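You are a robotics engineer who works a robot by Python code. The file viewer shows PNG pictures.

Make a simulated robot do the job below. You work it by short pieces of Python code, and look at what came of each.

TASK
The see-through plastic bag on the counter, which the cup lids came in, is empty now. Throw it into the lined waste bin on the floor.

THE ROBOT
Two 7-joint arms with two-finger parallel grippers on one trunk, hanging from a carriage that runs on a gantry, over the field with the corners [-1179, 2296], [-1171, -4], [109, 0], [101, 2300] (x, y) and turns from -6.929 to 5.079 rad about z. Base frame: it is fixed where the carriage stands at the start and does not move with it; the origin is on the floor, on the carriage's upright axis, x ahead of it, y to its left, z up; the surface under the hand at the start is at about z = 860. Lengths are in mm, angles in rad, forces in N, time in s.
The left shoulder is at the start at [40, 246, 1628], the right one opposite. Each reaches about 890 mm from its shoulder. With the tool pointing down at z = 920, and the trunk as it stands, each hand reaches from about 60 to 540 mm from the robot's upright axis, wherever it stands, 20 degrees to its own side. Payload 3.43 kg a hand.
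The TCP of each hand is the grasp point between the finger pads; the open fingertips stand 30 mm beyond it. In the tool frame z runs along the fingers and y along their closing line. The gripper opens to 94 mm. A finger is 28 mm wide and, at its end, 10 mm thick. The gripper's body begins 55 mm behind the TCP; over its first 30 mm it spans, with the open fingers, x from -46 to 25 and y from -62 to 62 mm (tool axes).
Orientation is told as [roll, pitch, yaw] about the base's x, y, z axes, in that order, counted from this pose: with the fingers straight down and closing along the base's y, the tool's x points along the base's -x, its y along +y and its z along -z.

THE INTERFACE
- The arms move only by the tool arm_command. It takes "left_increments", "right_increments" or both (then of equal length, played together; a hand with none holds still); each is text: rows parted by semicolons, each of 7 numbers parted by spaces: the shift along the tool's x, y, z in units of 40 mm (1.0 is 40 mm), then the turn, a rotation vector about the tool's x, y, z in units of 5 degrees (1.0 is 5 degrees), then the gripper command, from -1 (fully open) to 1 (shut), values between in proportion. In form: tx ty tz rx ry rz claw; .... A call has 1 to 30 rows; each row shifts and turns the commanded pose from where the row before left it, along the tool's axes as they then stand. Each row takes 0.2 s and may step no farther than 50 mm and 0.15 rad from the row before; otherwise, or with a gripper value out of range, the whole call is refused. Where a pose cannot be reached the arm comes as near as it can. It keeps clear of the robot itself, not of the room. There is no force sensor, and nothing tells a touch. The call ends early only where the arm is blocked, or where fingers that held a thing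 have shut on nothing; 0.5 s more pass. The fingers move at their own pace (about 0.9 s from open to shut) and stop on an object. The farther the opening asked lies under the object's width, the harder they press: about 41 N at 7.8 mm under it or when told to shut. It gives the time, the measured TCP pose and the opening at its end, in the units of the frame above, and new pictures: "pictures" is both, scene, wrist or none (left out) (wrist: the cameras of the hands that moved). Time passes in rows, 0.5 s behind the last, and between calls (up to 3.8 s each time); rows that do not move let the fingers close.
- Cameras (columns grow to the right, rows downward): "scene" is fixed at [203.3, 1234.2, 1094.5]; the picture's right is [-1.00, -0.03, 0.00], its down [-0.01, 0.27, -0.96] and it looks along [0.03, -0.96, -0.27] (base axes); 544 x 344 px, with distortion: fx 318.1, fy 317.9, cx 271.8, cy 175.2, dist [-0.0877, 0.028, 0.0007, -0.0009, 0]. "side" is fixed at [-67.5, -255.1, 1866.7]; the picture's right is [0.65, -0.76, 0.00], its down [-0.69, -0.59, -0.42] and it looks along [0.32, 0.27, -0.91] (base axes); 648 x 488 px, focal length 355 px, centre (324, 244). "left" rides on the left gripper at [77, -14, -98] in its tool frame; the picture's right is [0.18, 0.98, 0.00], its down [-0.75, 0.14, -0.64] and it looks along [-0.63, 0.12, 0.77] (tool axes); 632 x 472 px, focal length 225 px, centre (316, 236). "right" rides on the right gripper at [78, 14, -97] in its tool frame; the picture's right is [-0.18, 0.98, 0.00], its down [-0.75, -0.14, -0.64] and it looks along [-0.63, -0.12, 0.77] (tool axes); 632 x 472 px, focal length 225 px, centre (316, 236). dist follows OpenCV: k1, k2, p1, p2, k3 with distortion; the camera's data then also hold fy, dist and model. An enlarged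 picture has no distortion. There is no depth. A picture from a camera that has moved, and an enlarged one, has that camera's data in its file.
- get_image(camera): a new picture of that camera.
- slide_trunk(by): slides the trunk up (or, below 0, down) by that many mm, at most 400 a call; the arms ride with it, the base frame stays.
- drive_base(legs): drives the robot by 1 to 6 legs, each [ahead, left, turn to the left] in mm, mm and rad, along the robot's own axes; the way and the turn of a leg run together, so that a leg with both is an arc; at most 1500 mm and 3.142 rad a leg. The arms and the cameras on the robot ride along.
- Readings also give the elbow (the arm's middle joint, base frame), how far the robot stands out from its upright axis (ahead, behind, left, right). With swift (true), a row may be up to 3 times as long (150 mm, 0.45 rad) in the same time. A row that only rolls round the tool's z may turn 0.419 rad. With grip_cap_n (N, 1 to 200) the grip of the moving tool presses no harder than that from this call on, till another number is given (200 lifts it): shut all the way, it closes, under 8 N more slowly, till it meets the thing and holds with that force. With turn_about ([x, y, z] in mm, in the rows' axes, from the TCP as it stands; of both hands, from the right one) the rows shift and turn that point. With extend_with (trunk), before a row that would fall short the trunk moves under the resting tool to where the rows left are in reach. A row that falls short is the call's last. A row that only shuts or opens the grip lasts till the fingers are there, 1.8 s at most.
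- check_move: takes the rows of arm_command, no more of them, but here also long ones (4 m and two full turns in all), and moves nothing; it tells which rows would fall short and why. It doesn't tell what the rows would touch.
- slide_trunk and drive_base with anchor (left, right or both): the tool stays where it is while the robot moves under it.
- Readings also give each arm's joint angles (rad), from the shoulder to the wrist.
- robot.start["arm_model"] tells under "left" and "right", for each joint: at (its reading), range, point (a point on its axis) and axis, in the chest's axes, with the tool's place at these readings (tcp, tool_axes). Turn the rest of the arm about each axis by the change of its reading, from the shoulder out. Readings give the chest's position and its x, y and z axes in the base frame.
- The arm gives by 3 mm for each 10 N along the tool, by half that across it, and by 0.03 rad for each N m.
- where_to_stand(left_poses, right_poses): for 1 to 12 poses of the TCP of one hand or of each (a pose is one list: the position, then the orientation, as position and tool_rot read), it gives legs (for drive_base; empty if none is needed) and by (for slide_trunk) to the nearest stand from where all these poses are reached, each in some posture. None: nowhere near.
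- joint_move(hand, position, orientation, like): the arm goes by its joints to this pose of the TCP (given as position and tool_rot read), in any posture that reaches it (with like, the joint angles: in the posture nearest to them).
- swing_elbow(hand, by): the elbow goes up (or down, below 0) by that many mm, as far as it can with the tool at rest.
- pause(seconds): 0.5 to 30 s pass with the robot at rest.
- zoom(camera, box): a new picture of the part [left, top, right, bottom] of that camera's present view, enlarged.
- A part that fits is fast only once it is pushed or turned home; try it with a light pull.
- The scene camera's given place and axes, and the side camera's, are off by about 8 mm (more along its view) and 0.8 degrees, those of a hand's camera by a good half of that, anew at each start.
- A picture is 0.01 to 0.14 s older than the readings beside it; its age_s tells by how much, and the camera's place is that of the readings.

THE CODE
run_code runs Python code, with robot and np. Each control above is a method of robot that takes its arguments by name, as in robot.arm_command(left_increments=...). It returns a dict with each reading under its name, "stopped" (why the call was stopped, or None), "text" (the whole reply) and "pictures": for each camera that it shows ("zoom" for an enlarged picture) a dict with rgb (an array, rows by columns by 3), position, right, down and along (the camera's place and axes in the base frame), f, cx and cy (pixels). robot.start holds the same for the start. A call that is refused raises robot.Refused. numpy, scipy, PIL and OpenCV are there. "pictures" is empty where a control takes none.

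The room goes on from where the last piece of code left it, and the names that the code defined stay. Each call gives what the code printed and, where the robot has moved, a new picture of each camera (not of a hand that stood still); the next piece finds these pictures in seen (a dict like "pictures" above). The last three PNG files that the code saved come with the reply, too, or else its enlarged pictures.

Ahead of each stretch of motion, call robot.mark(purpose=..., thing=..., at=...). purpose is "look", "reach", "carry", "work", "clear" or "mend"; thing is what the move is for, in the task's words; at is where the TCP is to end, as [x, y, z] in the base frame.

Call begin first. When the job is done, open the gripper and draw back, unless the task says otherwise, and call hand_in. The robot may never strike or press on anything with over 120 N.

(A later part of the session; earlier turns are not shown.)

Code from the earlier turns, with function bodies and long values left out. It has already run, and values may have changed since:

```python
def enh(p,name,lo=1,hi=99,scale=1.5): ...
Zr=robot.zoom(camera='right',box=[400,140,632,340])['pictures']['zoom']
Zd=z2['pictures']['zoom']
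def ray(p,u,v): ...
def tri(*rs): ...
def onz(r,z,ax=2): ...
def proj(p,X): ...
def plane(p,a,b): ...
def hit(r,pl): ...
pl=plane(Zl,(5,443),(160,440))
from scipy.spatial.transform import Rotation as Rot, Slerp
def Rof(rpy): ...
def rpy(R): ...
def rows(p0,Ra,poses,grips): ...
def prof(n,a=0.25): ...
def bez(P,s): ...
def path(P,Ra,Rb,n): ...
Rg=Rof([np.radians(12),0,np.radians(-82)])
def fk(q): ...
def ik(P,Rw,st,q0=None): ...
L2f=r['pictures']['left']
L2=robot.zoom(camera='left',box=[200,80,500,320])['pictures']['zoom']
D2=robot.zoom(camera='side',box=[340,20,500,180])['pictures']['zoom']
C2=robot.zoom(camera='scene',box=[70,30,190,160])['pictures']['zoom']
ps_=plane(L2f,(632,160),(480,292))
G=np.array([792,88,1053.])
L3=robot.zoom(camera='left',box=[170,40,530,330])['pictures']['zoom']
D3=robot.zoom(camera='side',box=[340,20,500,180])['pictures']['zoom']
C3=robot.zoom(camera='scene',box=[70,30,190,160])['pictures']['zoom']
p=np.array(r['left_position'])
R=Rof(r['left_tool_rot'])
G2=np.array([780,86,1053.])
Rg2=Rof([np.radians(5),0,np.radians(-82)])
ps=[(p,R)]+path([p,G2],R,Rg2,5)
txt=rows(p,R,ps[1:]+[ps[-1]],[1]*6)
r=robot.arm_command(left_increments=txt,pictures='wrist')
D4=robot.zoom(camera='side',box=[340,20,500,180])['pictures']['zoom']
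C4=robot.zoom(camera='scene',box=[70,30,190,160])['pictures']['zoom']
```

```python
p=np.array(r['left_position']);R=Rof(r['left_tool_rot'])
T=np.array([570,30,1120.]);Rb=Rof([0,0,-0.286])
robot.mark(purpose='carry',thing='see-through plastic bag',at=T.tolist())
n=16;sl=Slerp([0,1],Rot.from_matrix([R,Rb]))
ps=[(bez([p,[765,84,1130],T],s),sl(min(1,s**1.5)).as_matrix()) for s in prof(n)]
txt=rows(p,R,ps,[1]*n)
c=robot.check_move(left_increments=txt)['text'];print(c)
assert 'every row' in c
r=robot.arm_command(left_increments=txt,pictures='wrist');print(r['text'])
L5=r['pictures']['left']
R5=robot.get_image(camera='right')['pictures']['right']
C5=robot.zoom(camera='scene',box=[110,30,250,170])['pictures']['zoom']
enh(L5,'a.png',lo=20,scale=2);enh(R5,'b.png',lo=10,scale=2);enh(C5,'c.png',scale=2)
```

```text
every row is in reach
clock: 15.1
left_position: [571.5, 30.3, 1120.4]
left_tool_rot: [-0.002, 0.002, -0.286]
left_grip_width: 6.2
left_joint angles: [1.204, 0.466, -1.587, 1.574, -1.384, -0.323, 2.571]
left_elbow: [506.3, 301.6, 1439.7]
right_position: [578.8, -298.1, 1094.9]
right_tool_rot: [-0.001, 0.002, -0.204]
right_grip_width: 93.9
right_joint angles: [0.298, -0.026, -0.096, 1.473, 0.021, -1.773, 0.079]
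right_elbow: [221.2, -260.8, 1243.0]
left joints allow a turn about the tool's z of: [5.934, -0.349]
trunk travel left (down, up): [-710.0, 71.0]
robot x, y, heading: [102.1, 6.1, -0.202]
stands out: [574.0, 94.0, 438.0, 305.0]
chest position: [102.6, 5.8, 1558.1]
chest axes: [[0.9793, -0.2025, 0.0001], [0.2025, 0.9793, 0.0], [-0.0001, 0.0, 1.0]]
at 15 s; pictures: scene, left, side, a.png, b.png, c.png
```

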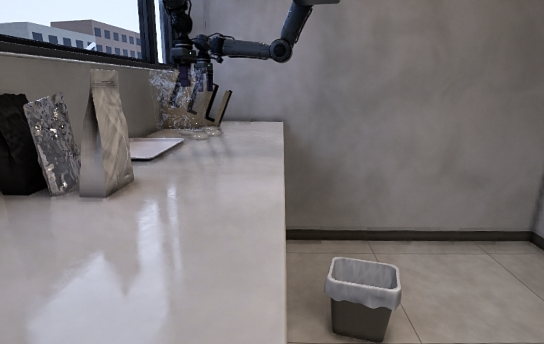

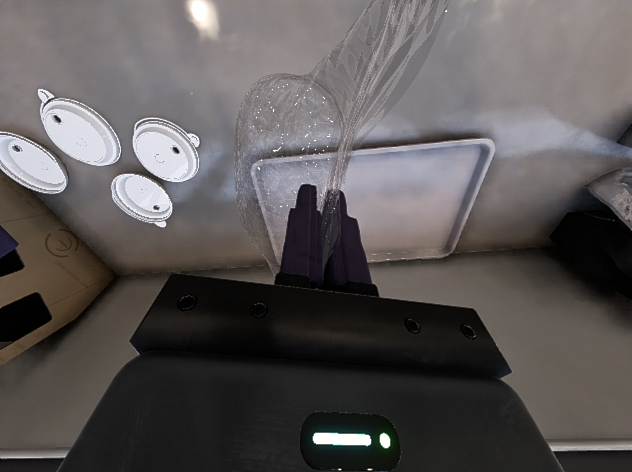

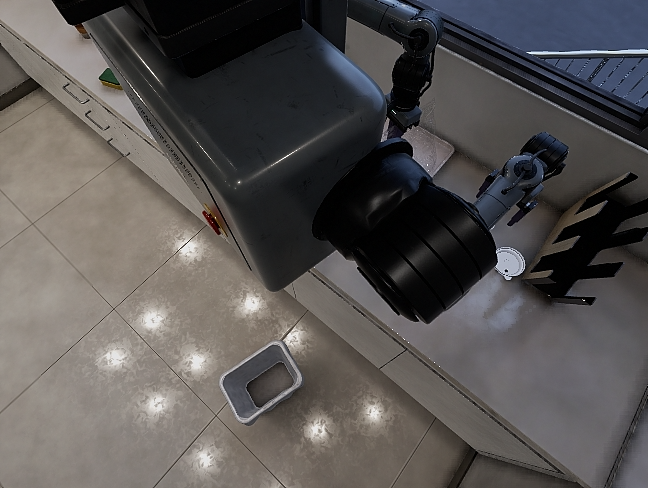

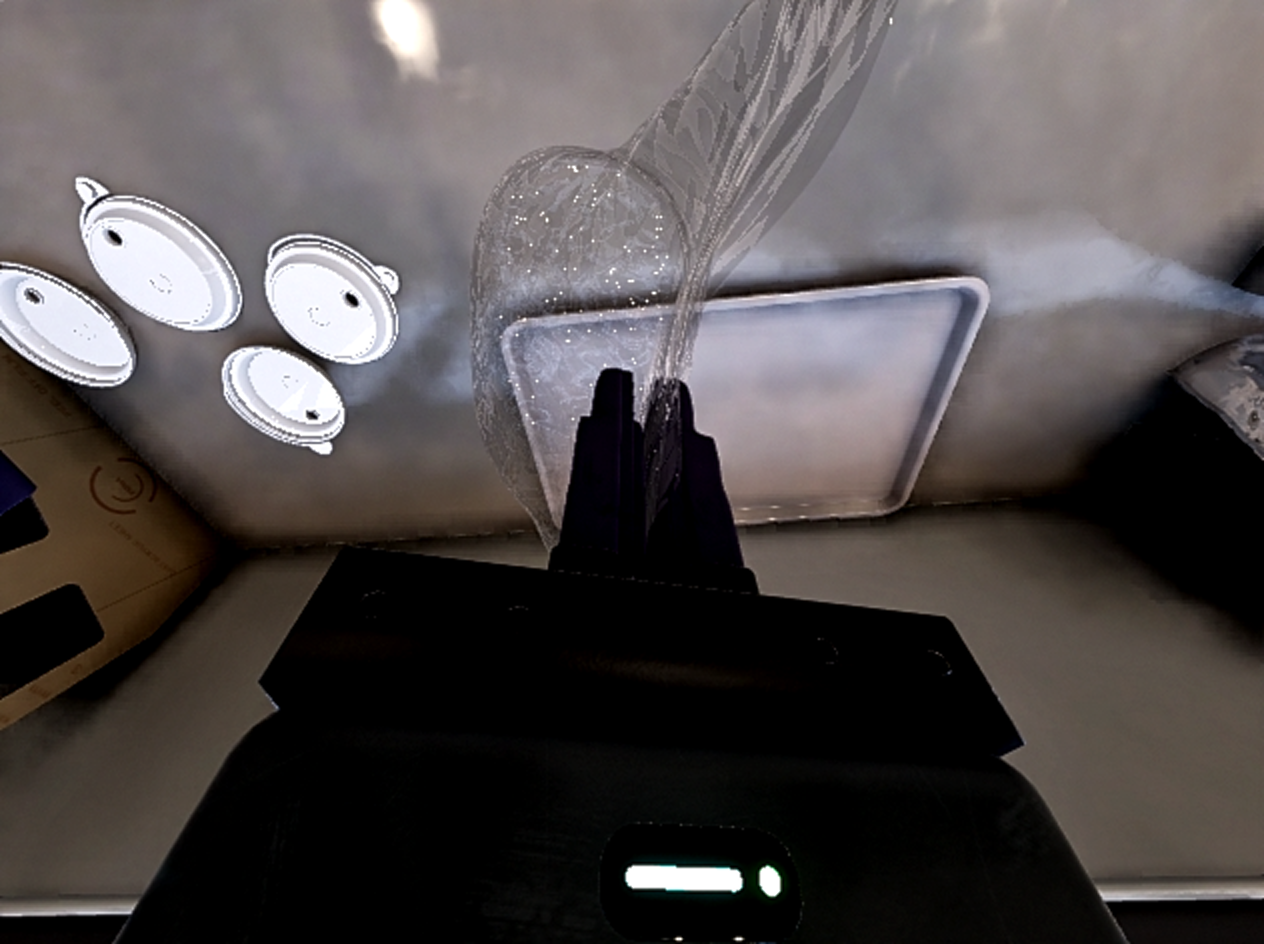

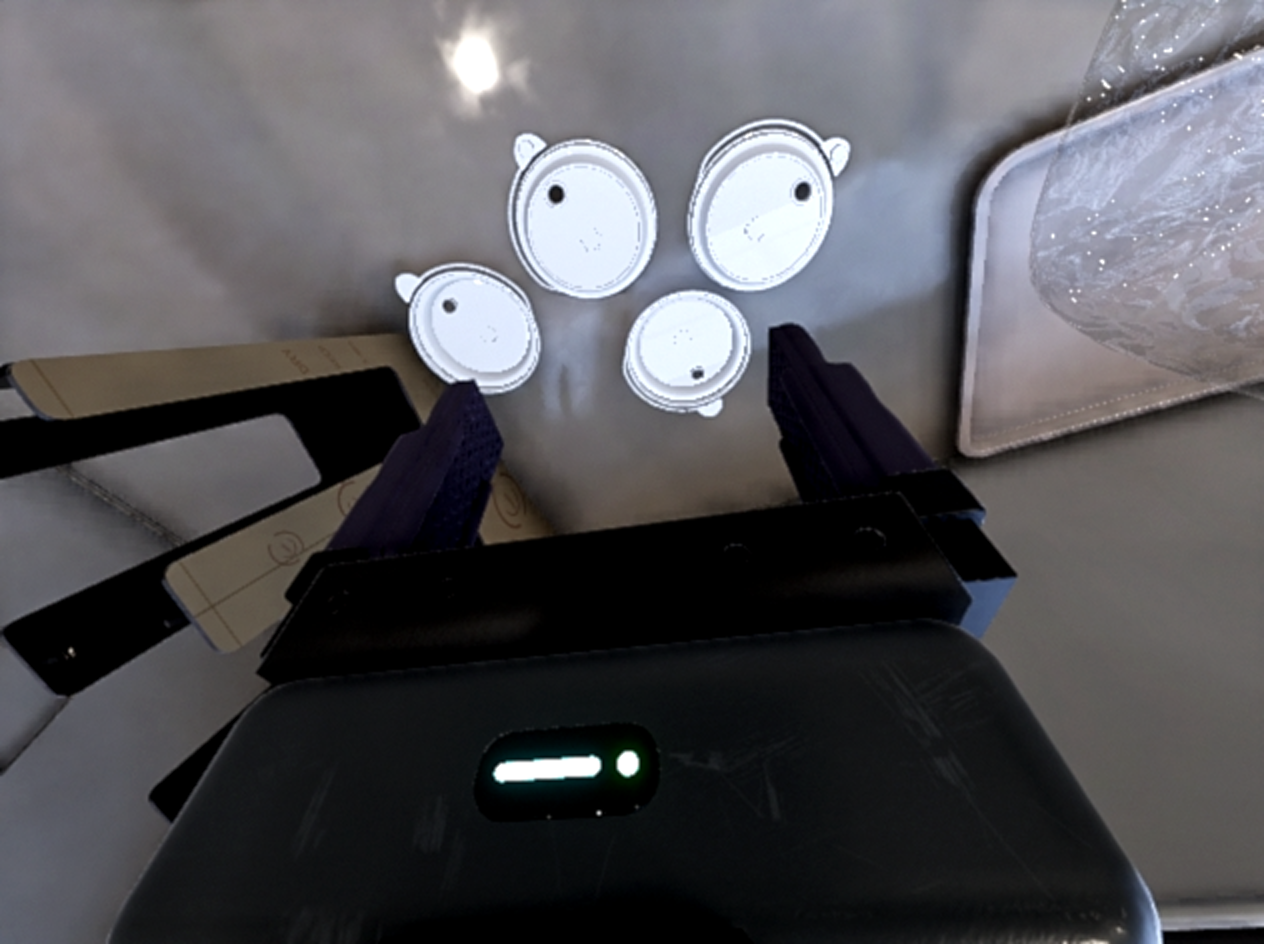

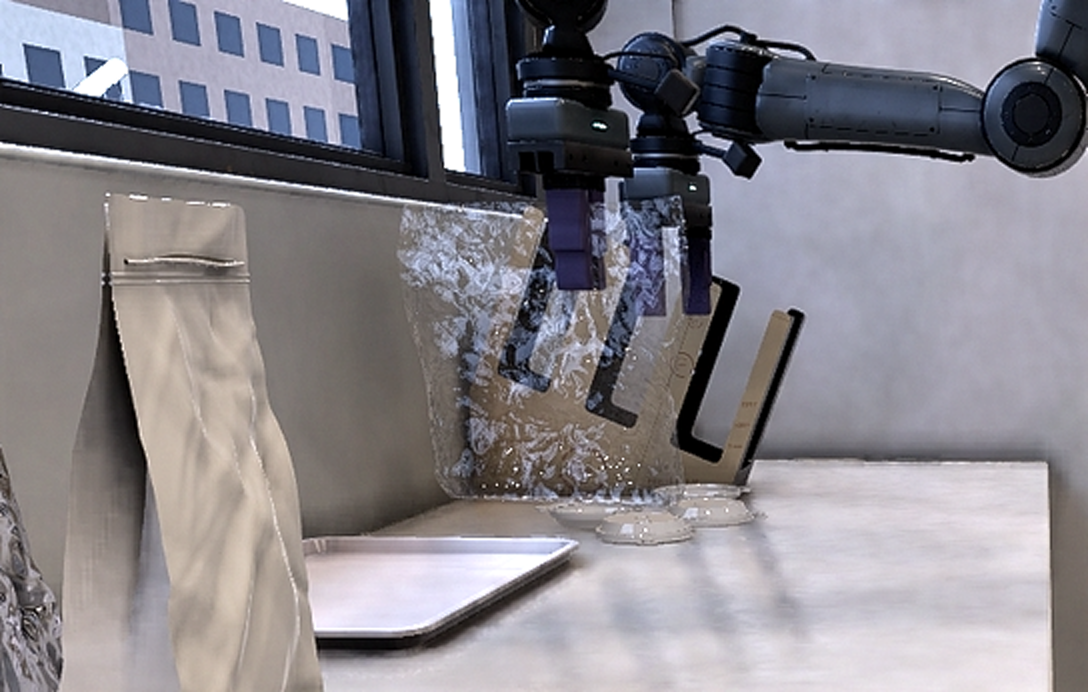

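```python
p=np.array(r['left_position']);R=Rof(r['left_tool_rot'])
for u,v in [(560,147),(490,200),(471,300),(480,440),(690,240),(650,165)]:
    X=onz(ray(L5,u/2-4,v/2-2),955);print((R.T@(X-p)).round(0))
off=2*proj(C5,p+R@[0,0,30])-[580,290];print(off)
n_=R[:,1]
for (u,v),yy in [((400,205),15),((682,197),15),((433,450),-20),((684,450),-20),((560,502),0)]:
    X=hit(ray(C5,(u+off[0])/2,(v+off[1])/2),(n_,n_@p+yy));print((R.T@(X-p)).round(0))
ps=path([p,p-[0,0,200]],R,R,8)
print(robot.check_move(left_increments=rows(p,R,ps,[1]*8))['text'])
```

```text
[ 53. -46. 166.]
[ 25. -79. 166.]
[-27. -91. 166.]
[-126.  -90.  165.]
[ 26.  23. 165.]
[ 54.  -4. 166.]
[-16.32447782   9.94333108]
[-147.   15.  -35.]
[102.  15. -36.]
[-169.  -20.  160.]
[ 71. -20. 153.]
[-34.  -0. 196.]
every row is in reach
at 19 s; pictures: scene, side
```

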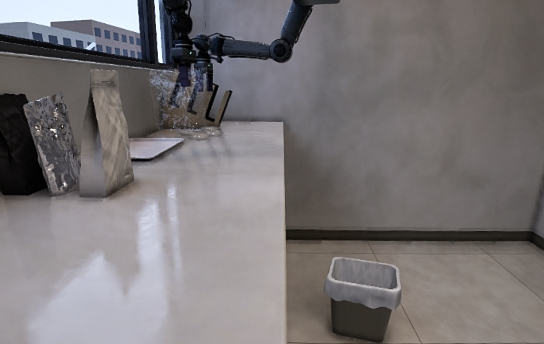

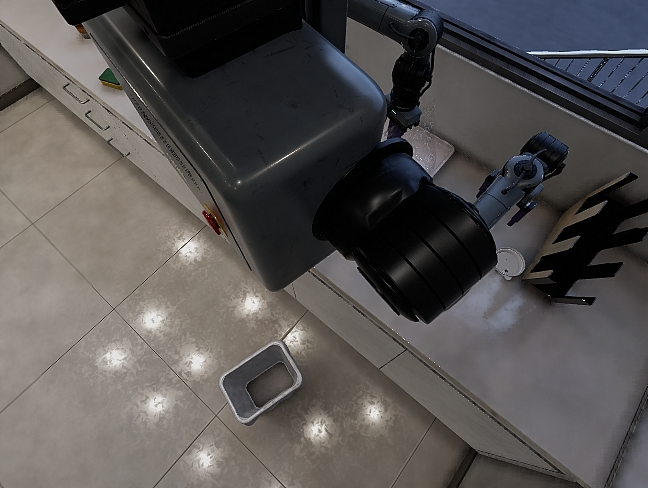

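```python
T=np.array([-188,44,720.])
robot.mark(purpose='carry',thing='see-through plastic bag',at=T.tolist())
d=Rot.from_euler('z',-0.203).as_matrix().T@(T-p)
r=robot.drive_base(legs=[[float(d[0]),float(d[1]),0]]);print(r['text'])
assert not r['stopped'] and r['left_position'][0]<-120
r=robot.slide_trunk(by=-400);print(r['text'])
L6=robot.zoom(camera='left',box=[190,20,430,210])['pictures']['zoom']
R6=robot.get_image(camera='right')['pictures']['right']
C6=robot.zoom(camera='scene',box=[270,130,470,344])['pictures']['zoom']
enh(L6,'a.png',scale=2);enh(R6,'b.png',scale=2);enh(C6,'c.png',scale=2)
```

```text
clock: 23.9
left_position: [-195.7, 44.2, 1119.6]
left_tool_rot: [-0.002, 0.005, -0.288]
left_grip_width: 6.2
left_joint angles: [1.203, 0.466, -1.587, 1.576, -1.386, -0.325, 2.571]
left_elbow: [-260.9, 314.6, 1441.5]
right_position: [-190.4, -284.0, 1095.8]
right_tool_rot: [-0.001, 0.001, -0.209]
right_grip_width: 93.9
right_joint angles: [0.298, -0.026, -0.096, 1.473, 0.021, -1.773, 0.079]
right_elbow: [-546.2, -244.8, 1244.9]
trunk travel left (down, up): [-711.0, 70.0]
robot x, y, heading: [-666.6, 19.7, -0.207]
stands out: [574.0, 94.0, 438.0, 305.0]
chest position: [-665.8, 21.2, 1557.6]
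chest axes: [[0.9786, -0.2056, -0.0001], [0.2056, 0.9786, 0.0], [0.0001, 0.0, 1.0]]
clock: 29.1
left_position: [-196.2, 44.2, 720.5]
left_tool_rot: [-0.002, 0.003, -0.288]
left_grip_width: 6.2
left_joint angles: [1.204, 0.466, -1.588, 1.578, -1.386, -0.323, 2.573]
left_elbow: [-260.6, 313.9, 1045.0]
right_position: [-188.7, -283.5, 695.9]
right_tool_rot: [-0.001, 0.001, -0.209]
right_grip_width: 93.9
right_joint angles: [0.3, -0.026, -0.096, 1.473, 0.021, -1.775, 0.079]
right_elbow: [-547.6, -243.0, 842.7]
trunk travel left (down, up): [-311.0, 470.0]
robot x, y, heading: [-666.9, 19.7, -0.207]
stands out: [574.0, 94.0, 438.0, 305.0]
chest position: [-665.1, 21.2, 1157.4]
chest axes: [[0.9786, -0.2056, 0.0], [0.2056, 0.9786, 0.0], [0.0, 0.0, 1.0]]
at 30 s; pictures: scene, right, left, side, a.png, b.png, c.png
```

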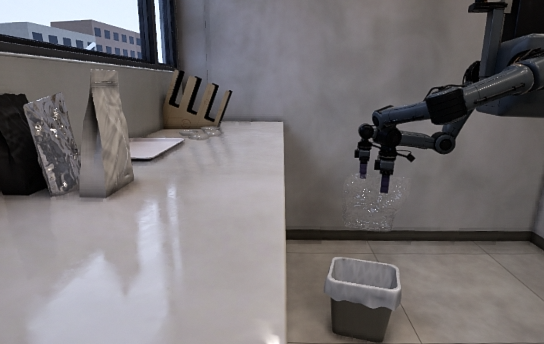

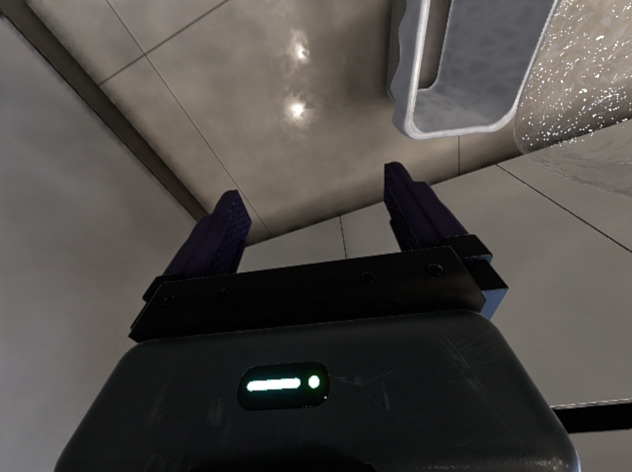

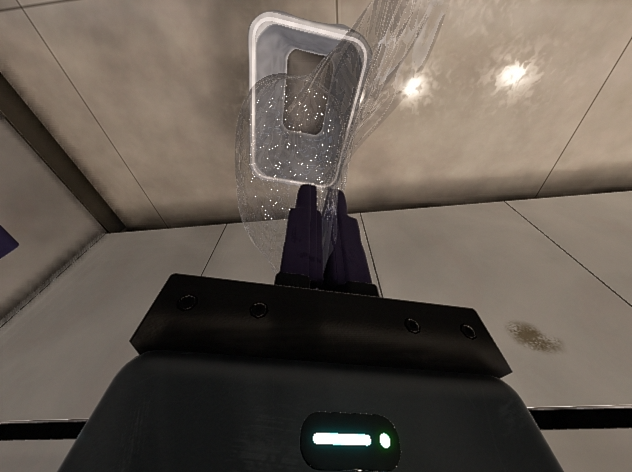

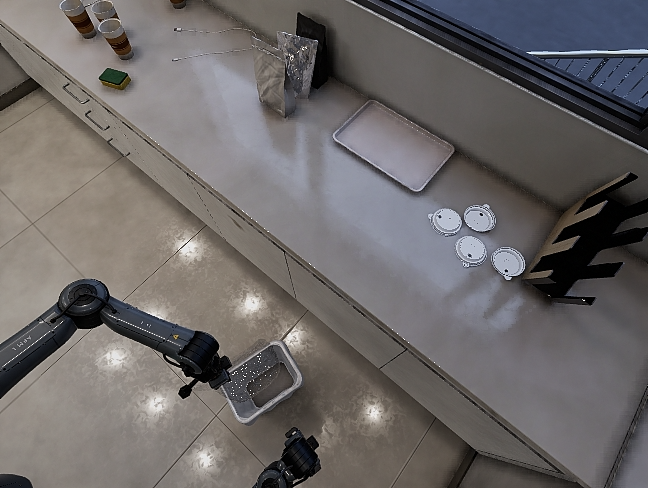

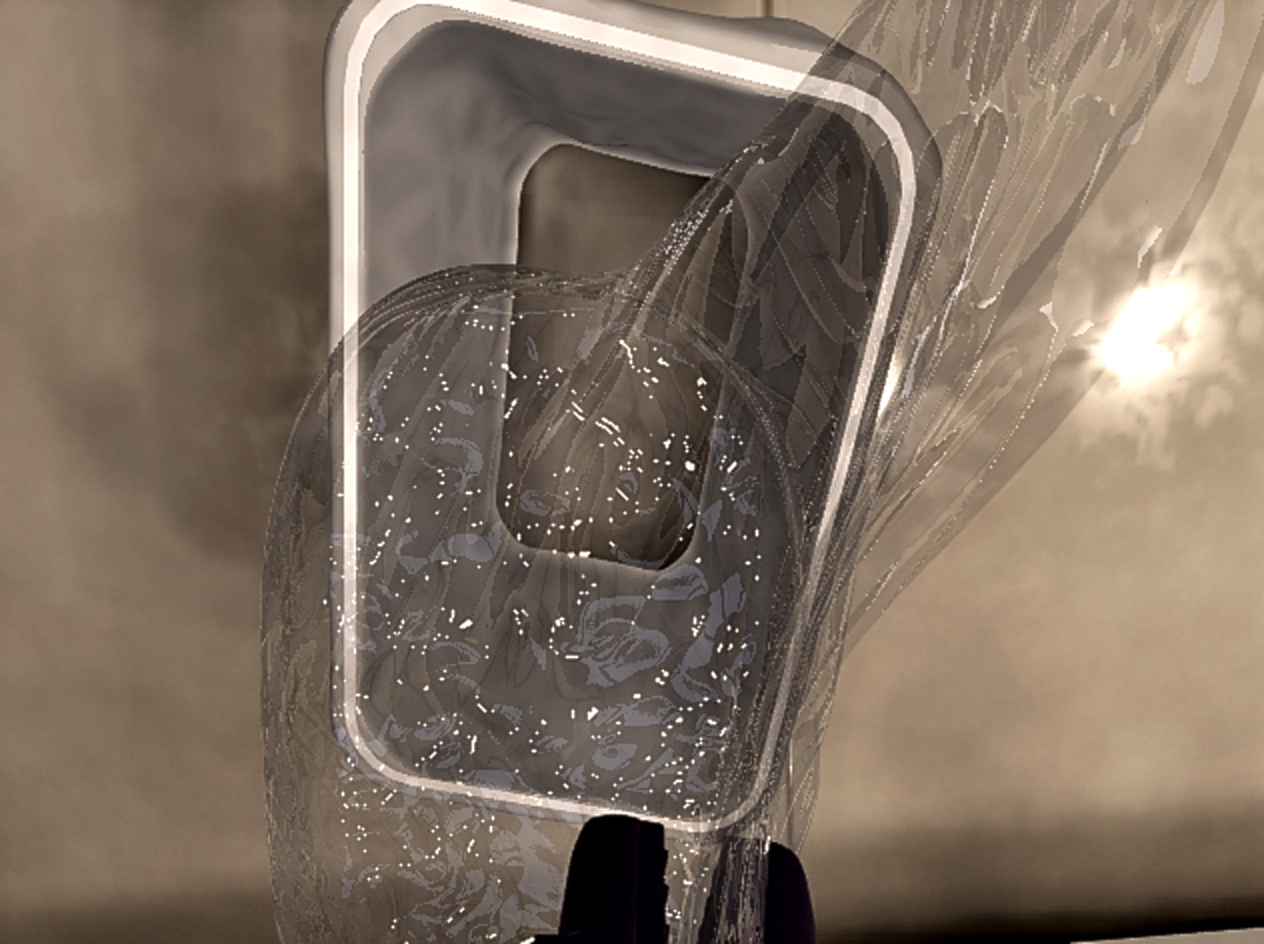

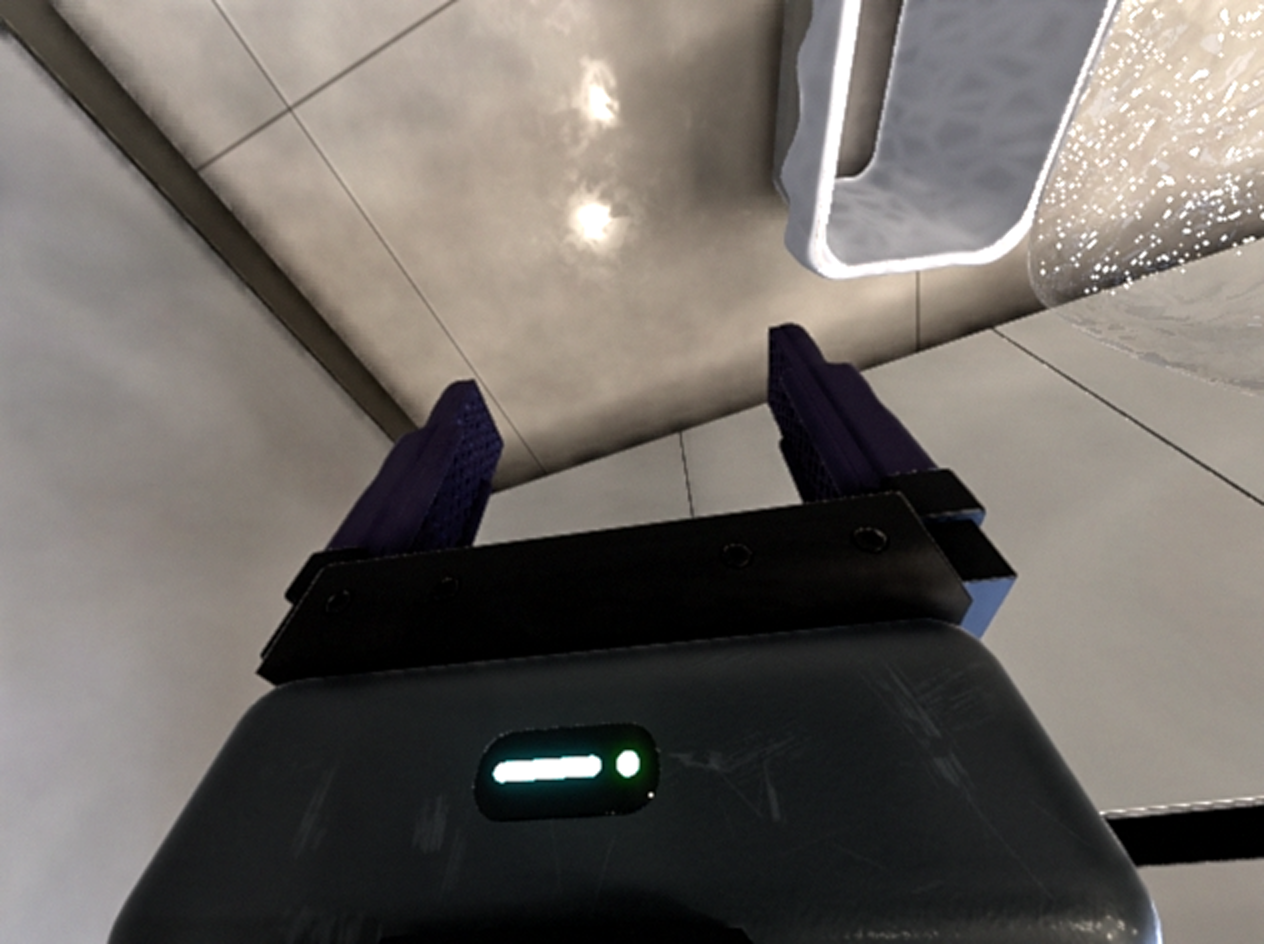

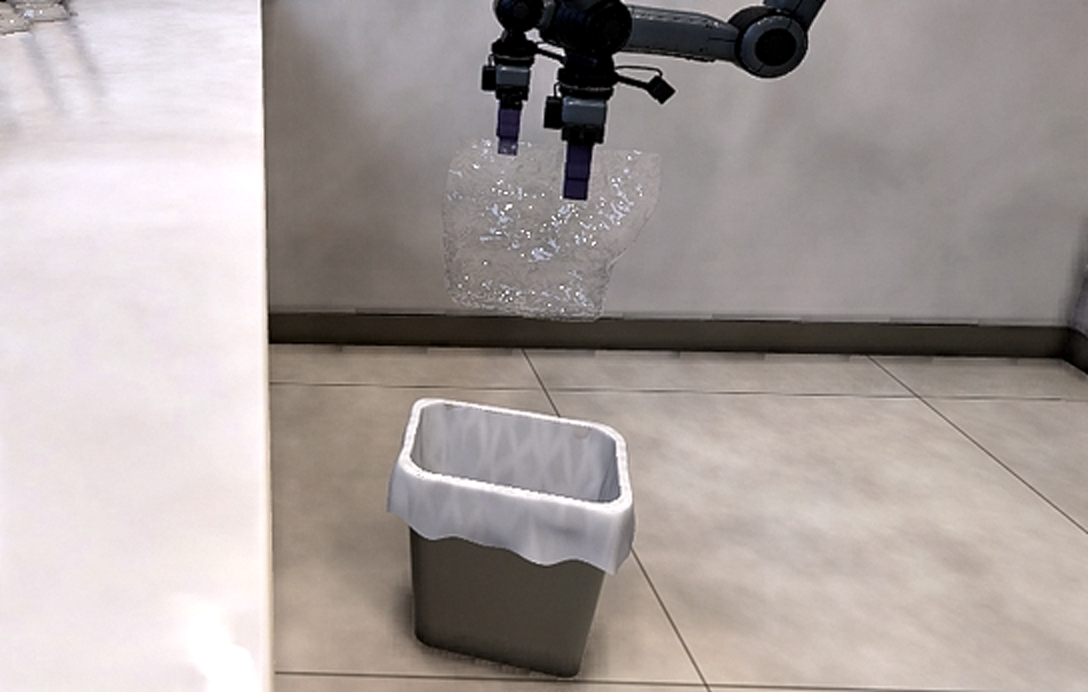

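```python
p=np.array(r['left_position']);R=Rof(r['left_tool_rot'])
k=L6['f']/L2['f'];du,dv=6*k,2*k
for nm,(u,v) in {'near':(620,42),'-y a':(352,150),'-y b':(349,650),'far':(550,803),'+y a':(890,280),'+y b':(790,670)}.items():
    X=onz(ray(L6,u/2-du,v/2-dv),308);print(nm,X,(R.T@(X-p)).round(0))
for nm,(u,v) in {'near':(640,160),'-y':(508,350),'far':(590,555),'+y':(722,390)}.items():
    X=onz(ray(L6,u/2-du,v/2-dv),5);print('floor',nm,X,(R.T@(X-p)).round(0))
print(tri(ray(L6,368/2-du,762/2-dv),ray(R6,412,133)),tri(ray(L6,745/2-du,812/2-dv),ray(R6,503,123)))
for u,v in [(490,265),(330,360),(262,650),(280,930),(800,520),(720,350)]:
    X=onz(ray(L6,u/2-du,v/2-dv),p[2]-165);print('belly',(R.T@(X-p)).round(0))
off=2*proj(C6,p+R@[0,0,30])-[575,198];print(off)
n_=R[:,1]
for (u,v),yy in [((452,141),15),((662,153),15),((443,230),-10),((447,285),-30),((607,290),-30)]:
    X=hit(ray(C6,(u+off[0])/2,(v+off[1])/2),(n_,n_@p+yy));print((R.T@(X-p)).round(0))
for u,v in [(410,435),(627,470),(520,412),(510,487)]:
    X=onz(ray(C6,(u+off[0])/2,(v+off[1])/2),308);print('rim',(R.T@(X-p)).round(0))
```

```text
near [-302.9   36.6  308. ] [ 99. -37. 413.]
-y a [-285.   -60.8  308. ] [  54. -125.  413.]
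-y b [-116.2 -112.   308. ] [-122. -126.  412.]
far [-33.4 -35.  308. ] [-180.  -29.  412.]
+y a [-228.   127.8  308. ] [ 53.  72. 413.]
+y b [-86.7  85.1 308. ] [-95.  71. 412.]
floor near [-271.    31.7    5. ] [ 66. -32. 716.]
floor -y [-189.9  -60.1    5. ] [-38. -97. 716.]
floor far [-68.1 -28.    5. ] [-145.  -31.  715.]
floor +y [-155.3   69.     5. ] [-34.  37. 715.]
(array([ -61.5, -120.5,  301.1]), [0.8, 0.8]) (array([ -5.7,  60.6, 285.4]), [1.5, 1.5])
belly [ 53. -45. 165.]
belly [ 31. -76. 165.]
belly [-30. -92. 165.]
belly [-107.  -91.  165.]
belly [ 20.  24. 165.]
belly [ 47.   1. 165.]
[-8.45427446  3.14033812]
[-156.   15.  -36.]
[ 93.  15. -42.]
[-163.  -10.   96.]
[-155.  -30.  183.]
[ 52. -30. 163.]
rim [-192.   -5.  412.]
rim [100. -12. 413.]
rim [ -45. -119.  413.]
rim [-49.  77. 412.]
at 30 s; pictures: none, as the robot has not moved
```

```python
T=p+R@[-5,-4,0];T[2]=272
robot.mark(purpose='carry',thing='see-through plastic bag',at=T.round(0).tolist())
r=robot.slide_trunk(by=-300);print(r['text'])
assert not r['stopped']
p=np.array(r['left_position']);R=Rof(r['left_tool_rot'])
ps=path([p,[T[0],T[1],350],T],R,R,7)
txt=rows(p,R,ps,[1]*7)
print(robot.check_move(left_increments=txt)['text'])
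C7=robot.zoom(camera='scene',box=[300,210,430,344])['pictures']['zoom']
D7=robot.zoom(camera='side',box=[190,320,320,435])['pictures']['zoom']
enh(C7,'a.png',scale=2);enh(D7,'b.png',scale=2)
```

```text
clock: 33.8
left_position: [-196.2, 43.8, 421.3]
left_tool_rot: [-0.002, 0.003, -0.288]
left_grip_width: 6.2
left_joint angles: [1.203, 0.466, -1.585, 1.58, -1.388, -0.326, 2.573]
left_elbow: [-258.4, 315.5, 744.4]
right_position: [-189.6, -283.6, 395.2]
right_tool_rot: [-0.001, 0.001, -0.209]
right_grip_width: 93.9
right_joint angles: [0.3, -0.024, -0.098, 1.475, 0.023, -1.775, 0.079]
right_elbow: [-549.9, -243.8, 542.2]
trunk travel left (down, up): [-11.0, 770.0]
robot x, y, heading: [-666.9, 19.7, -0.207]
stands out: [574.0, 94.0, 438.0, 305.0]
chest position: [-665.8, 20.6, 857.2]
chest axes: [[0.9786, -0.2056, 0.0001], [0.2056, 0.9786, 0.0], [-0.0001, 0.0, 1.0]]
every row is in reach
at 34 s; pictures: scene, right, left, side, a.png, b.png
```

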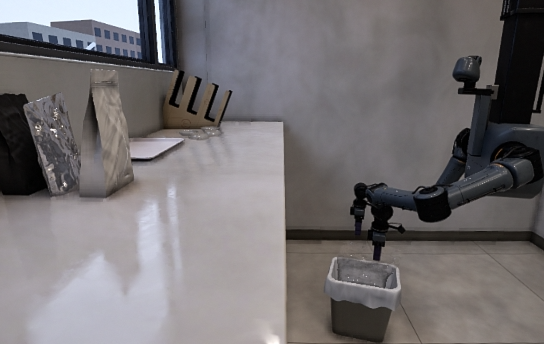

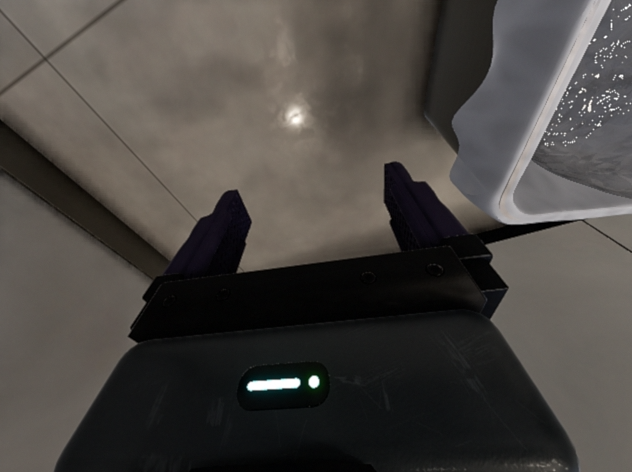

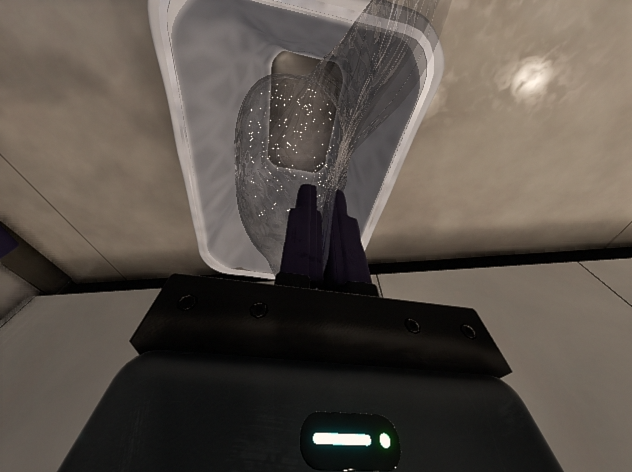

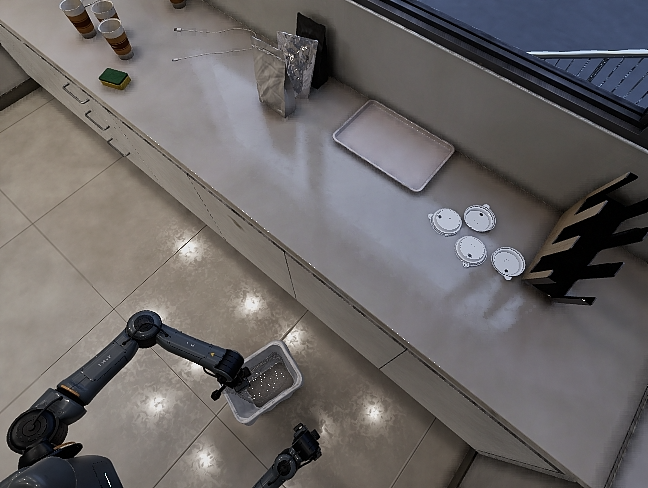

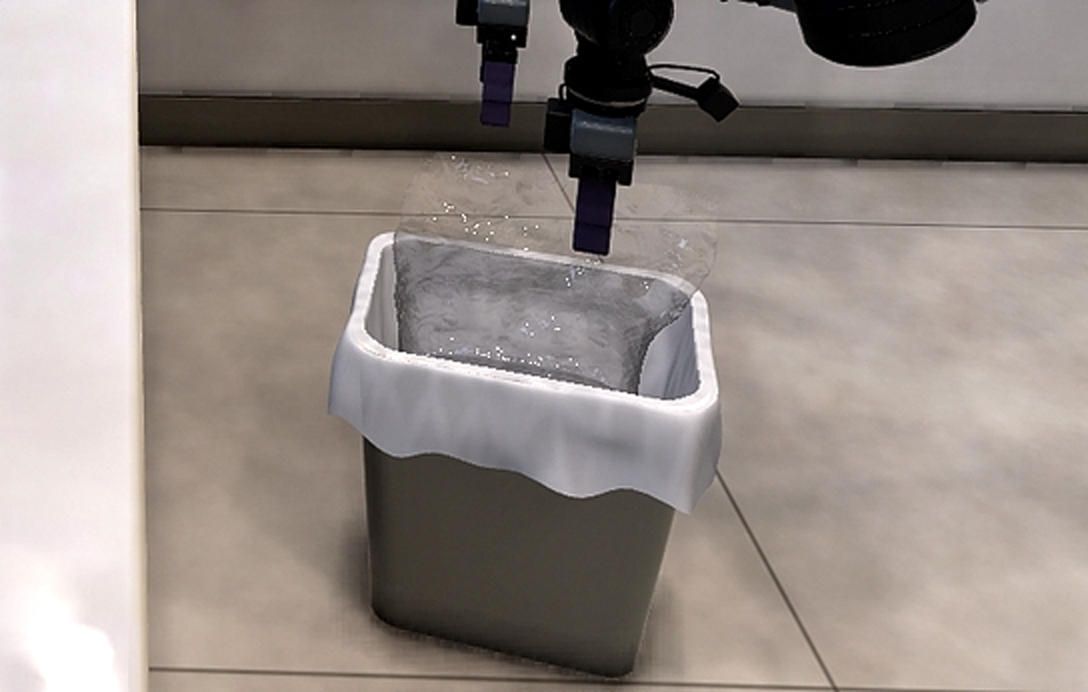

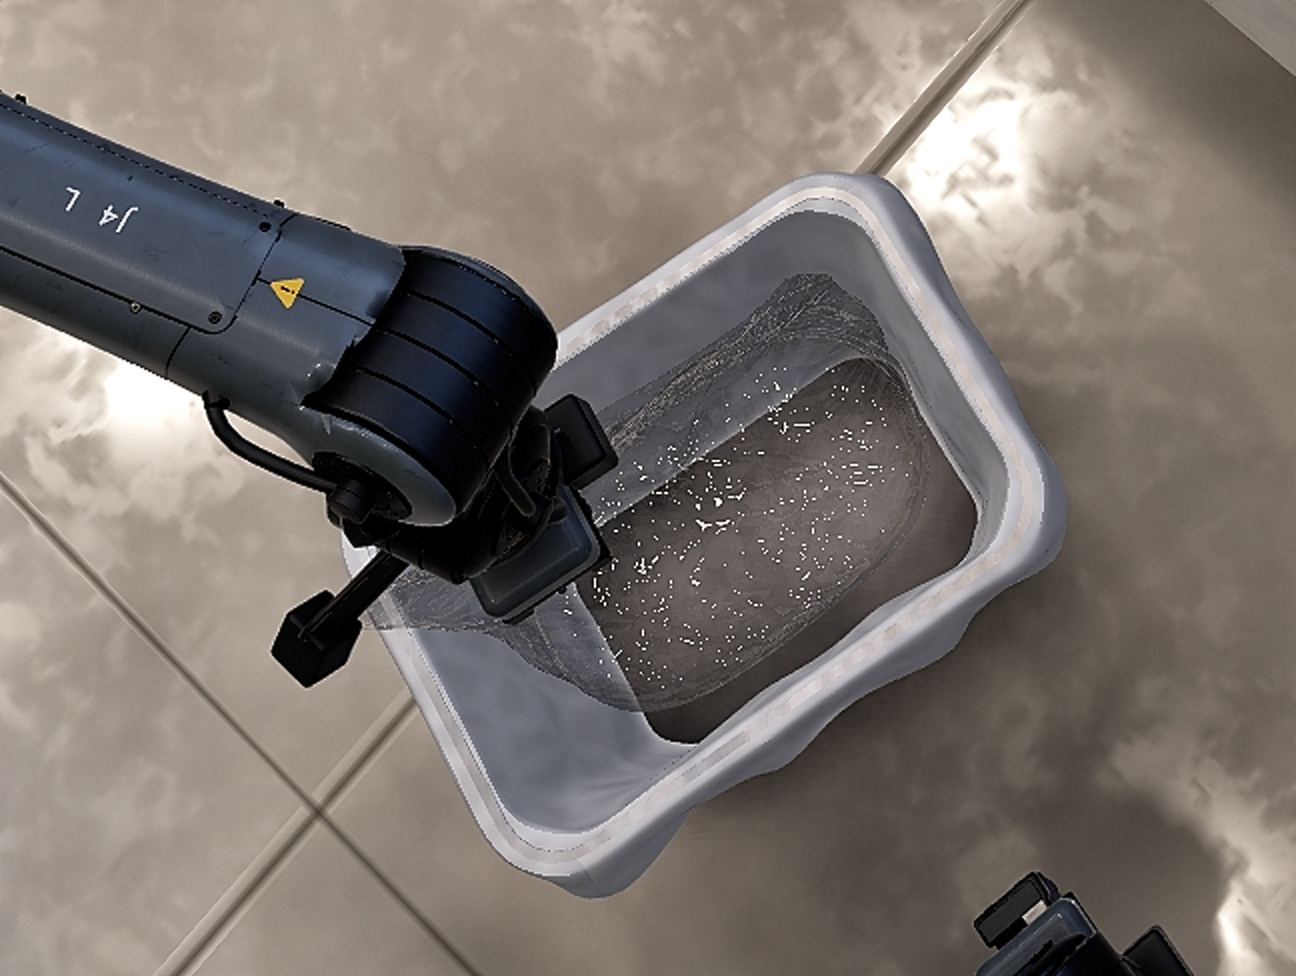

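```python
L7=seen['left'];R7=seen['right']
X,e=tri(ray(L7,207-3,264-1),ray(R7,507,216));print('rim corner',X,e)
for u,v in [(250,2),(340,20),(165,40),(190,200),(240,273),(400,160),(430,90)]:
    print((R.T@(onz(ray(L7,u-3,v-1),308)-p)).round(0))
assert X[2]<318
T=p+R@[-9,-8,0];T[2]=274
robot.mark(purpose='carry',thing='see-through plastic bag',at=T.round(0).tolist())
ps=path([p,[T[0],T[1],350],T],R,R,7)
r=robot.arm_command(left_increments=rows(p,R,ps,[1]*7),pictures='wrist');print(r['text'])
C8=robot.zoom(camera='scene',box=[300,210,430,344])['pictures']['zoom']
D8=robot.zoom(camera='side',box=[190,320,320,435])['pictures']['zoom']
enh(C8,'a.png',scale=2);enh(D8,'b.png',scale=2)
```

```text
rim corner [ -66.8 -123.2  304.4] [0.6, 0.6]
[ 92. -62. 114.]
[ 94.  -2. 114.]
[  62. -120.  114.]
[ -69. -126.  113.]
[-179.  -78.  113.]
[ 12.  76. 113.]
[ 69.  76. 113.]
clock: 36.2
left_position: [-189.8, 33.5, 273.1]
left_tool_rot: [-0.002, 0.005, -0.288]
left_grip_width: 6.2
left_joint angles: [1.038, 0.29, -1.761, 1.138, -1.04, -0.314, 2.3]
left_elbow: [-283.0, 263.6, 683.0]
right_position: [-190.1, -283.4, 394.6]
right_tool_rot: [-0.001, 0.001, -0.209]
right_grip_width: 93.9
right_joint angles: [0.298, -0.024, -0.098, 1.475, 0.023, -1.775, 0.079]
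right_elbow: [-549.9, -243.8, 542.2]
left joints allow a turn about the tool's z of: [5.76, -3.491]
trunk travel left (down, up): [-11.0, 770.0]
robot x, y, heading: [-666.9, 19.7, -0.207]
stands out: [574.0, 94.0, 392.0, 305.0]
chest position: [-665.8, 20.9, 856.7]
chest axes: [[0.9786, -0.2056, 0.0], [0.2056, 0.9786, 0.0002], [-0.0001, -0.0002, 1.0]]
at 36 s; pictures: scene, left, side, a.png, b.png
```

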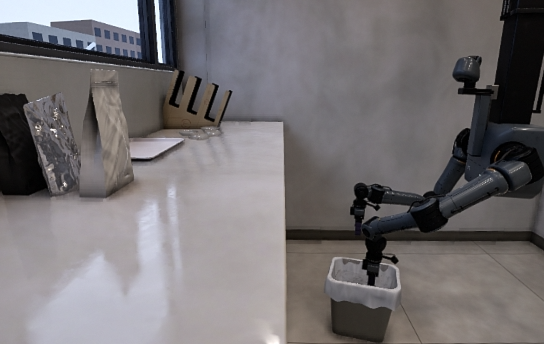

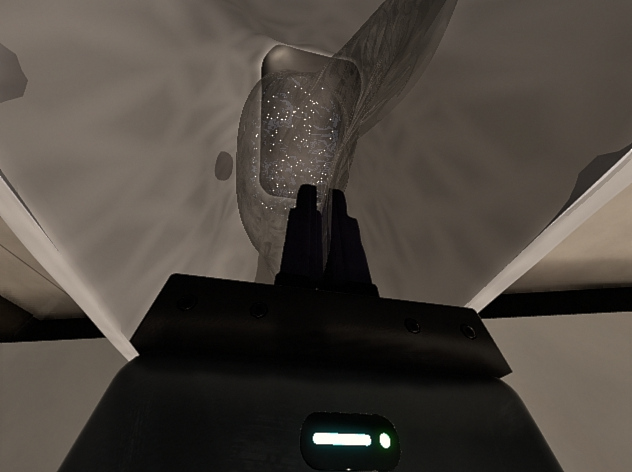

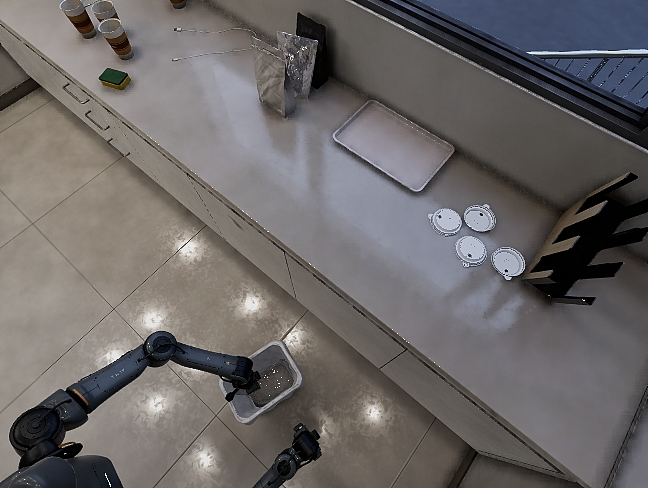

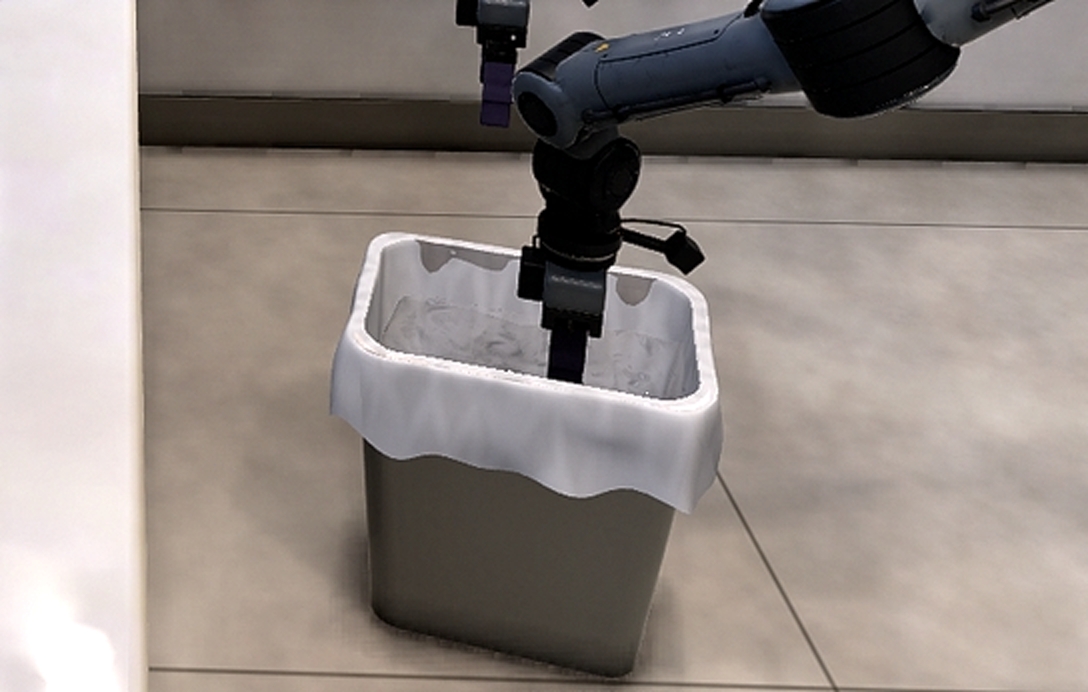

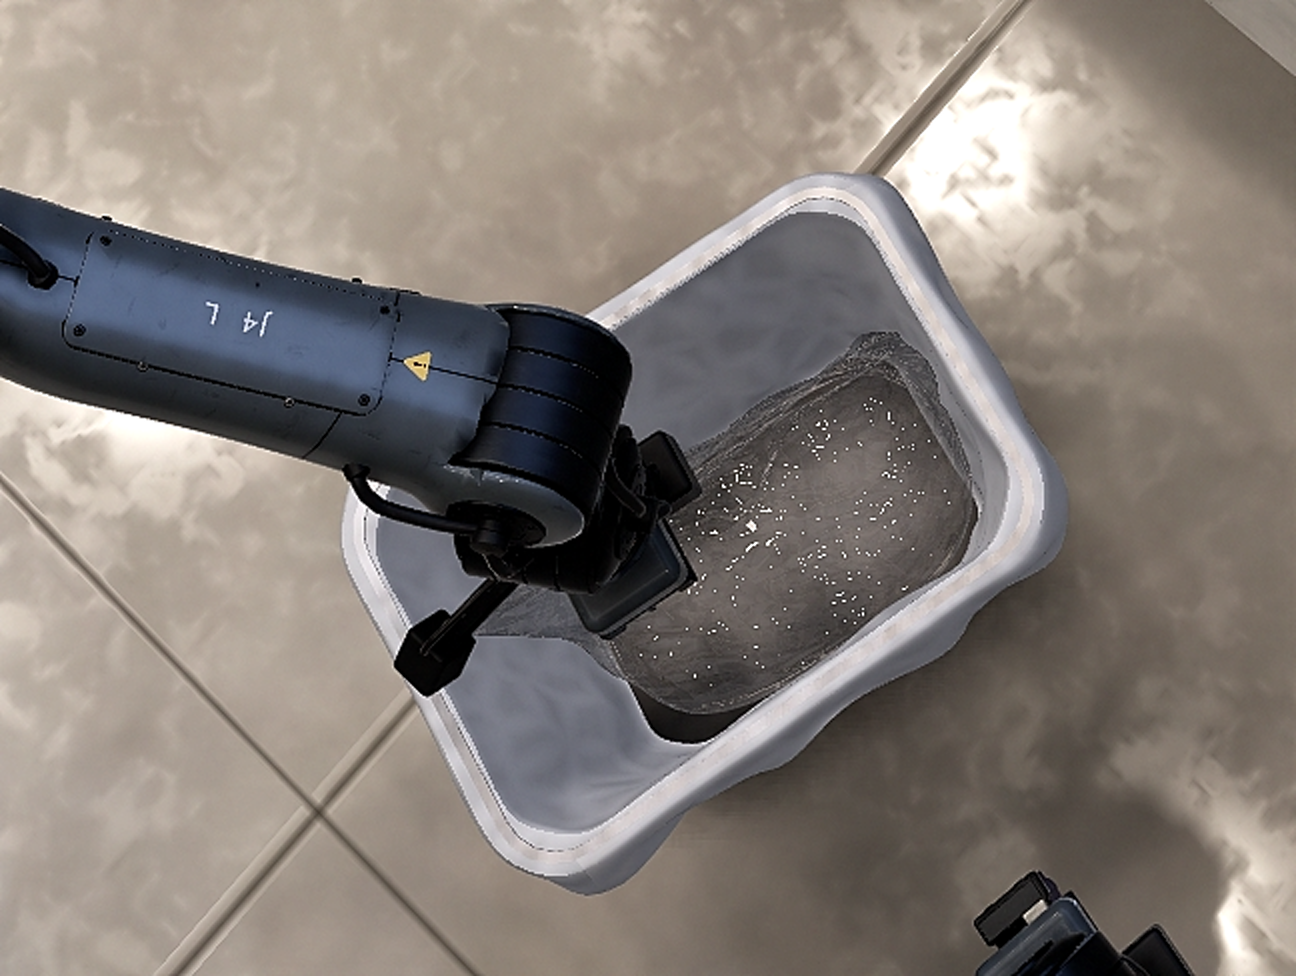

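```python
p=np.array(r['left_position']);R=Rof(r['left_tool_rot'])
robot.mark(purpose='clear',thing='see-through plastic bag',at=p.round(0).tolist())
r=robot.arm_command(left_increments='0 0 0 0 0 0 -0.6',pictures='wrist');print(r['text'])
L9=r['pictures']['left']
C9=robot.zoom(camera='scene',box=[300,210,430,344])['pictures']['zoom']
D9=robot.zoom(camera='side',box=[190,320,320,435])['pictures']['zoom']
enh(C9,'a.png',scale=2);enh(D9,'b.png',scale=2);enh(L9,'c.png',lo=30,scale=2)
```

```text
clock: 37.8
left_position: [-189.9, 33.2, 273.4]
left_tool_rot: [-0.002, 0.005, -0.288]
left_grip_width: 75.1
left_joint angles: [1.04, 0.291, -1.761, 1.138, -1.04, -0.314, 2.3]
left_elbow: [-282.3, 262.3, 681.3]
right_position: [-190.3, -283.7, 394.6]
right_tool_rot: [-0.001, 0.001, -0.209]
right_grip_width: 93.9
right_joint angles: [0.298, -0.024, -0.098, 1.475, 0.023, -1.775, 0.079]
right_elbow: [-549.9, -243.8, 542.2]
left joints allow a turn about the tool's z of: [5.76, -3.491]
trunk travel left (down, up): [-11.0, 770.0]
robot x, y, heading: [-666.9, 19.7, -0.207]
stands out: [574.0, 94.0, 392.0, 305.0]
chest position: [-665.9, 20.7, 856.7]
chest axes: [[0.9786, -0.2056, 0.0], [0.2056, 0.9786, 0.0], [0.0, 0.0, 1.0]]
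at 38 s; pictures: scene, left, side, a.png, b.png, c.png
```

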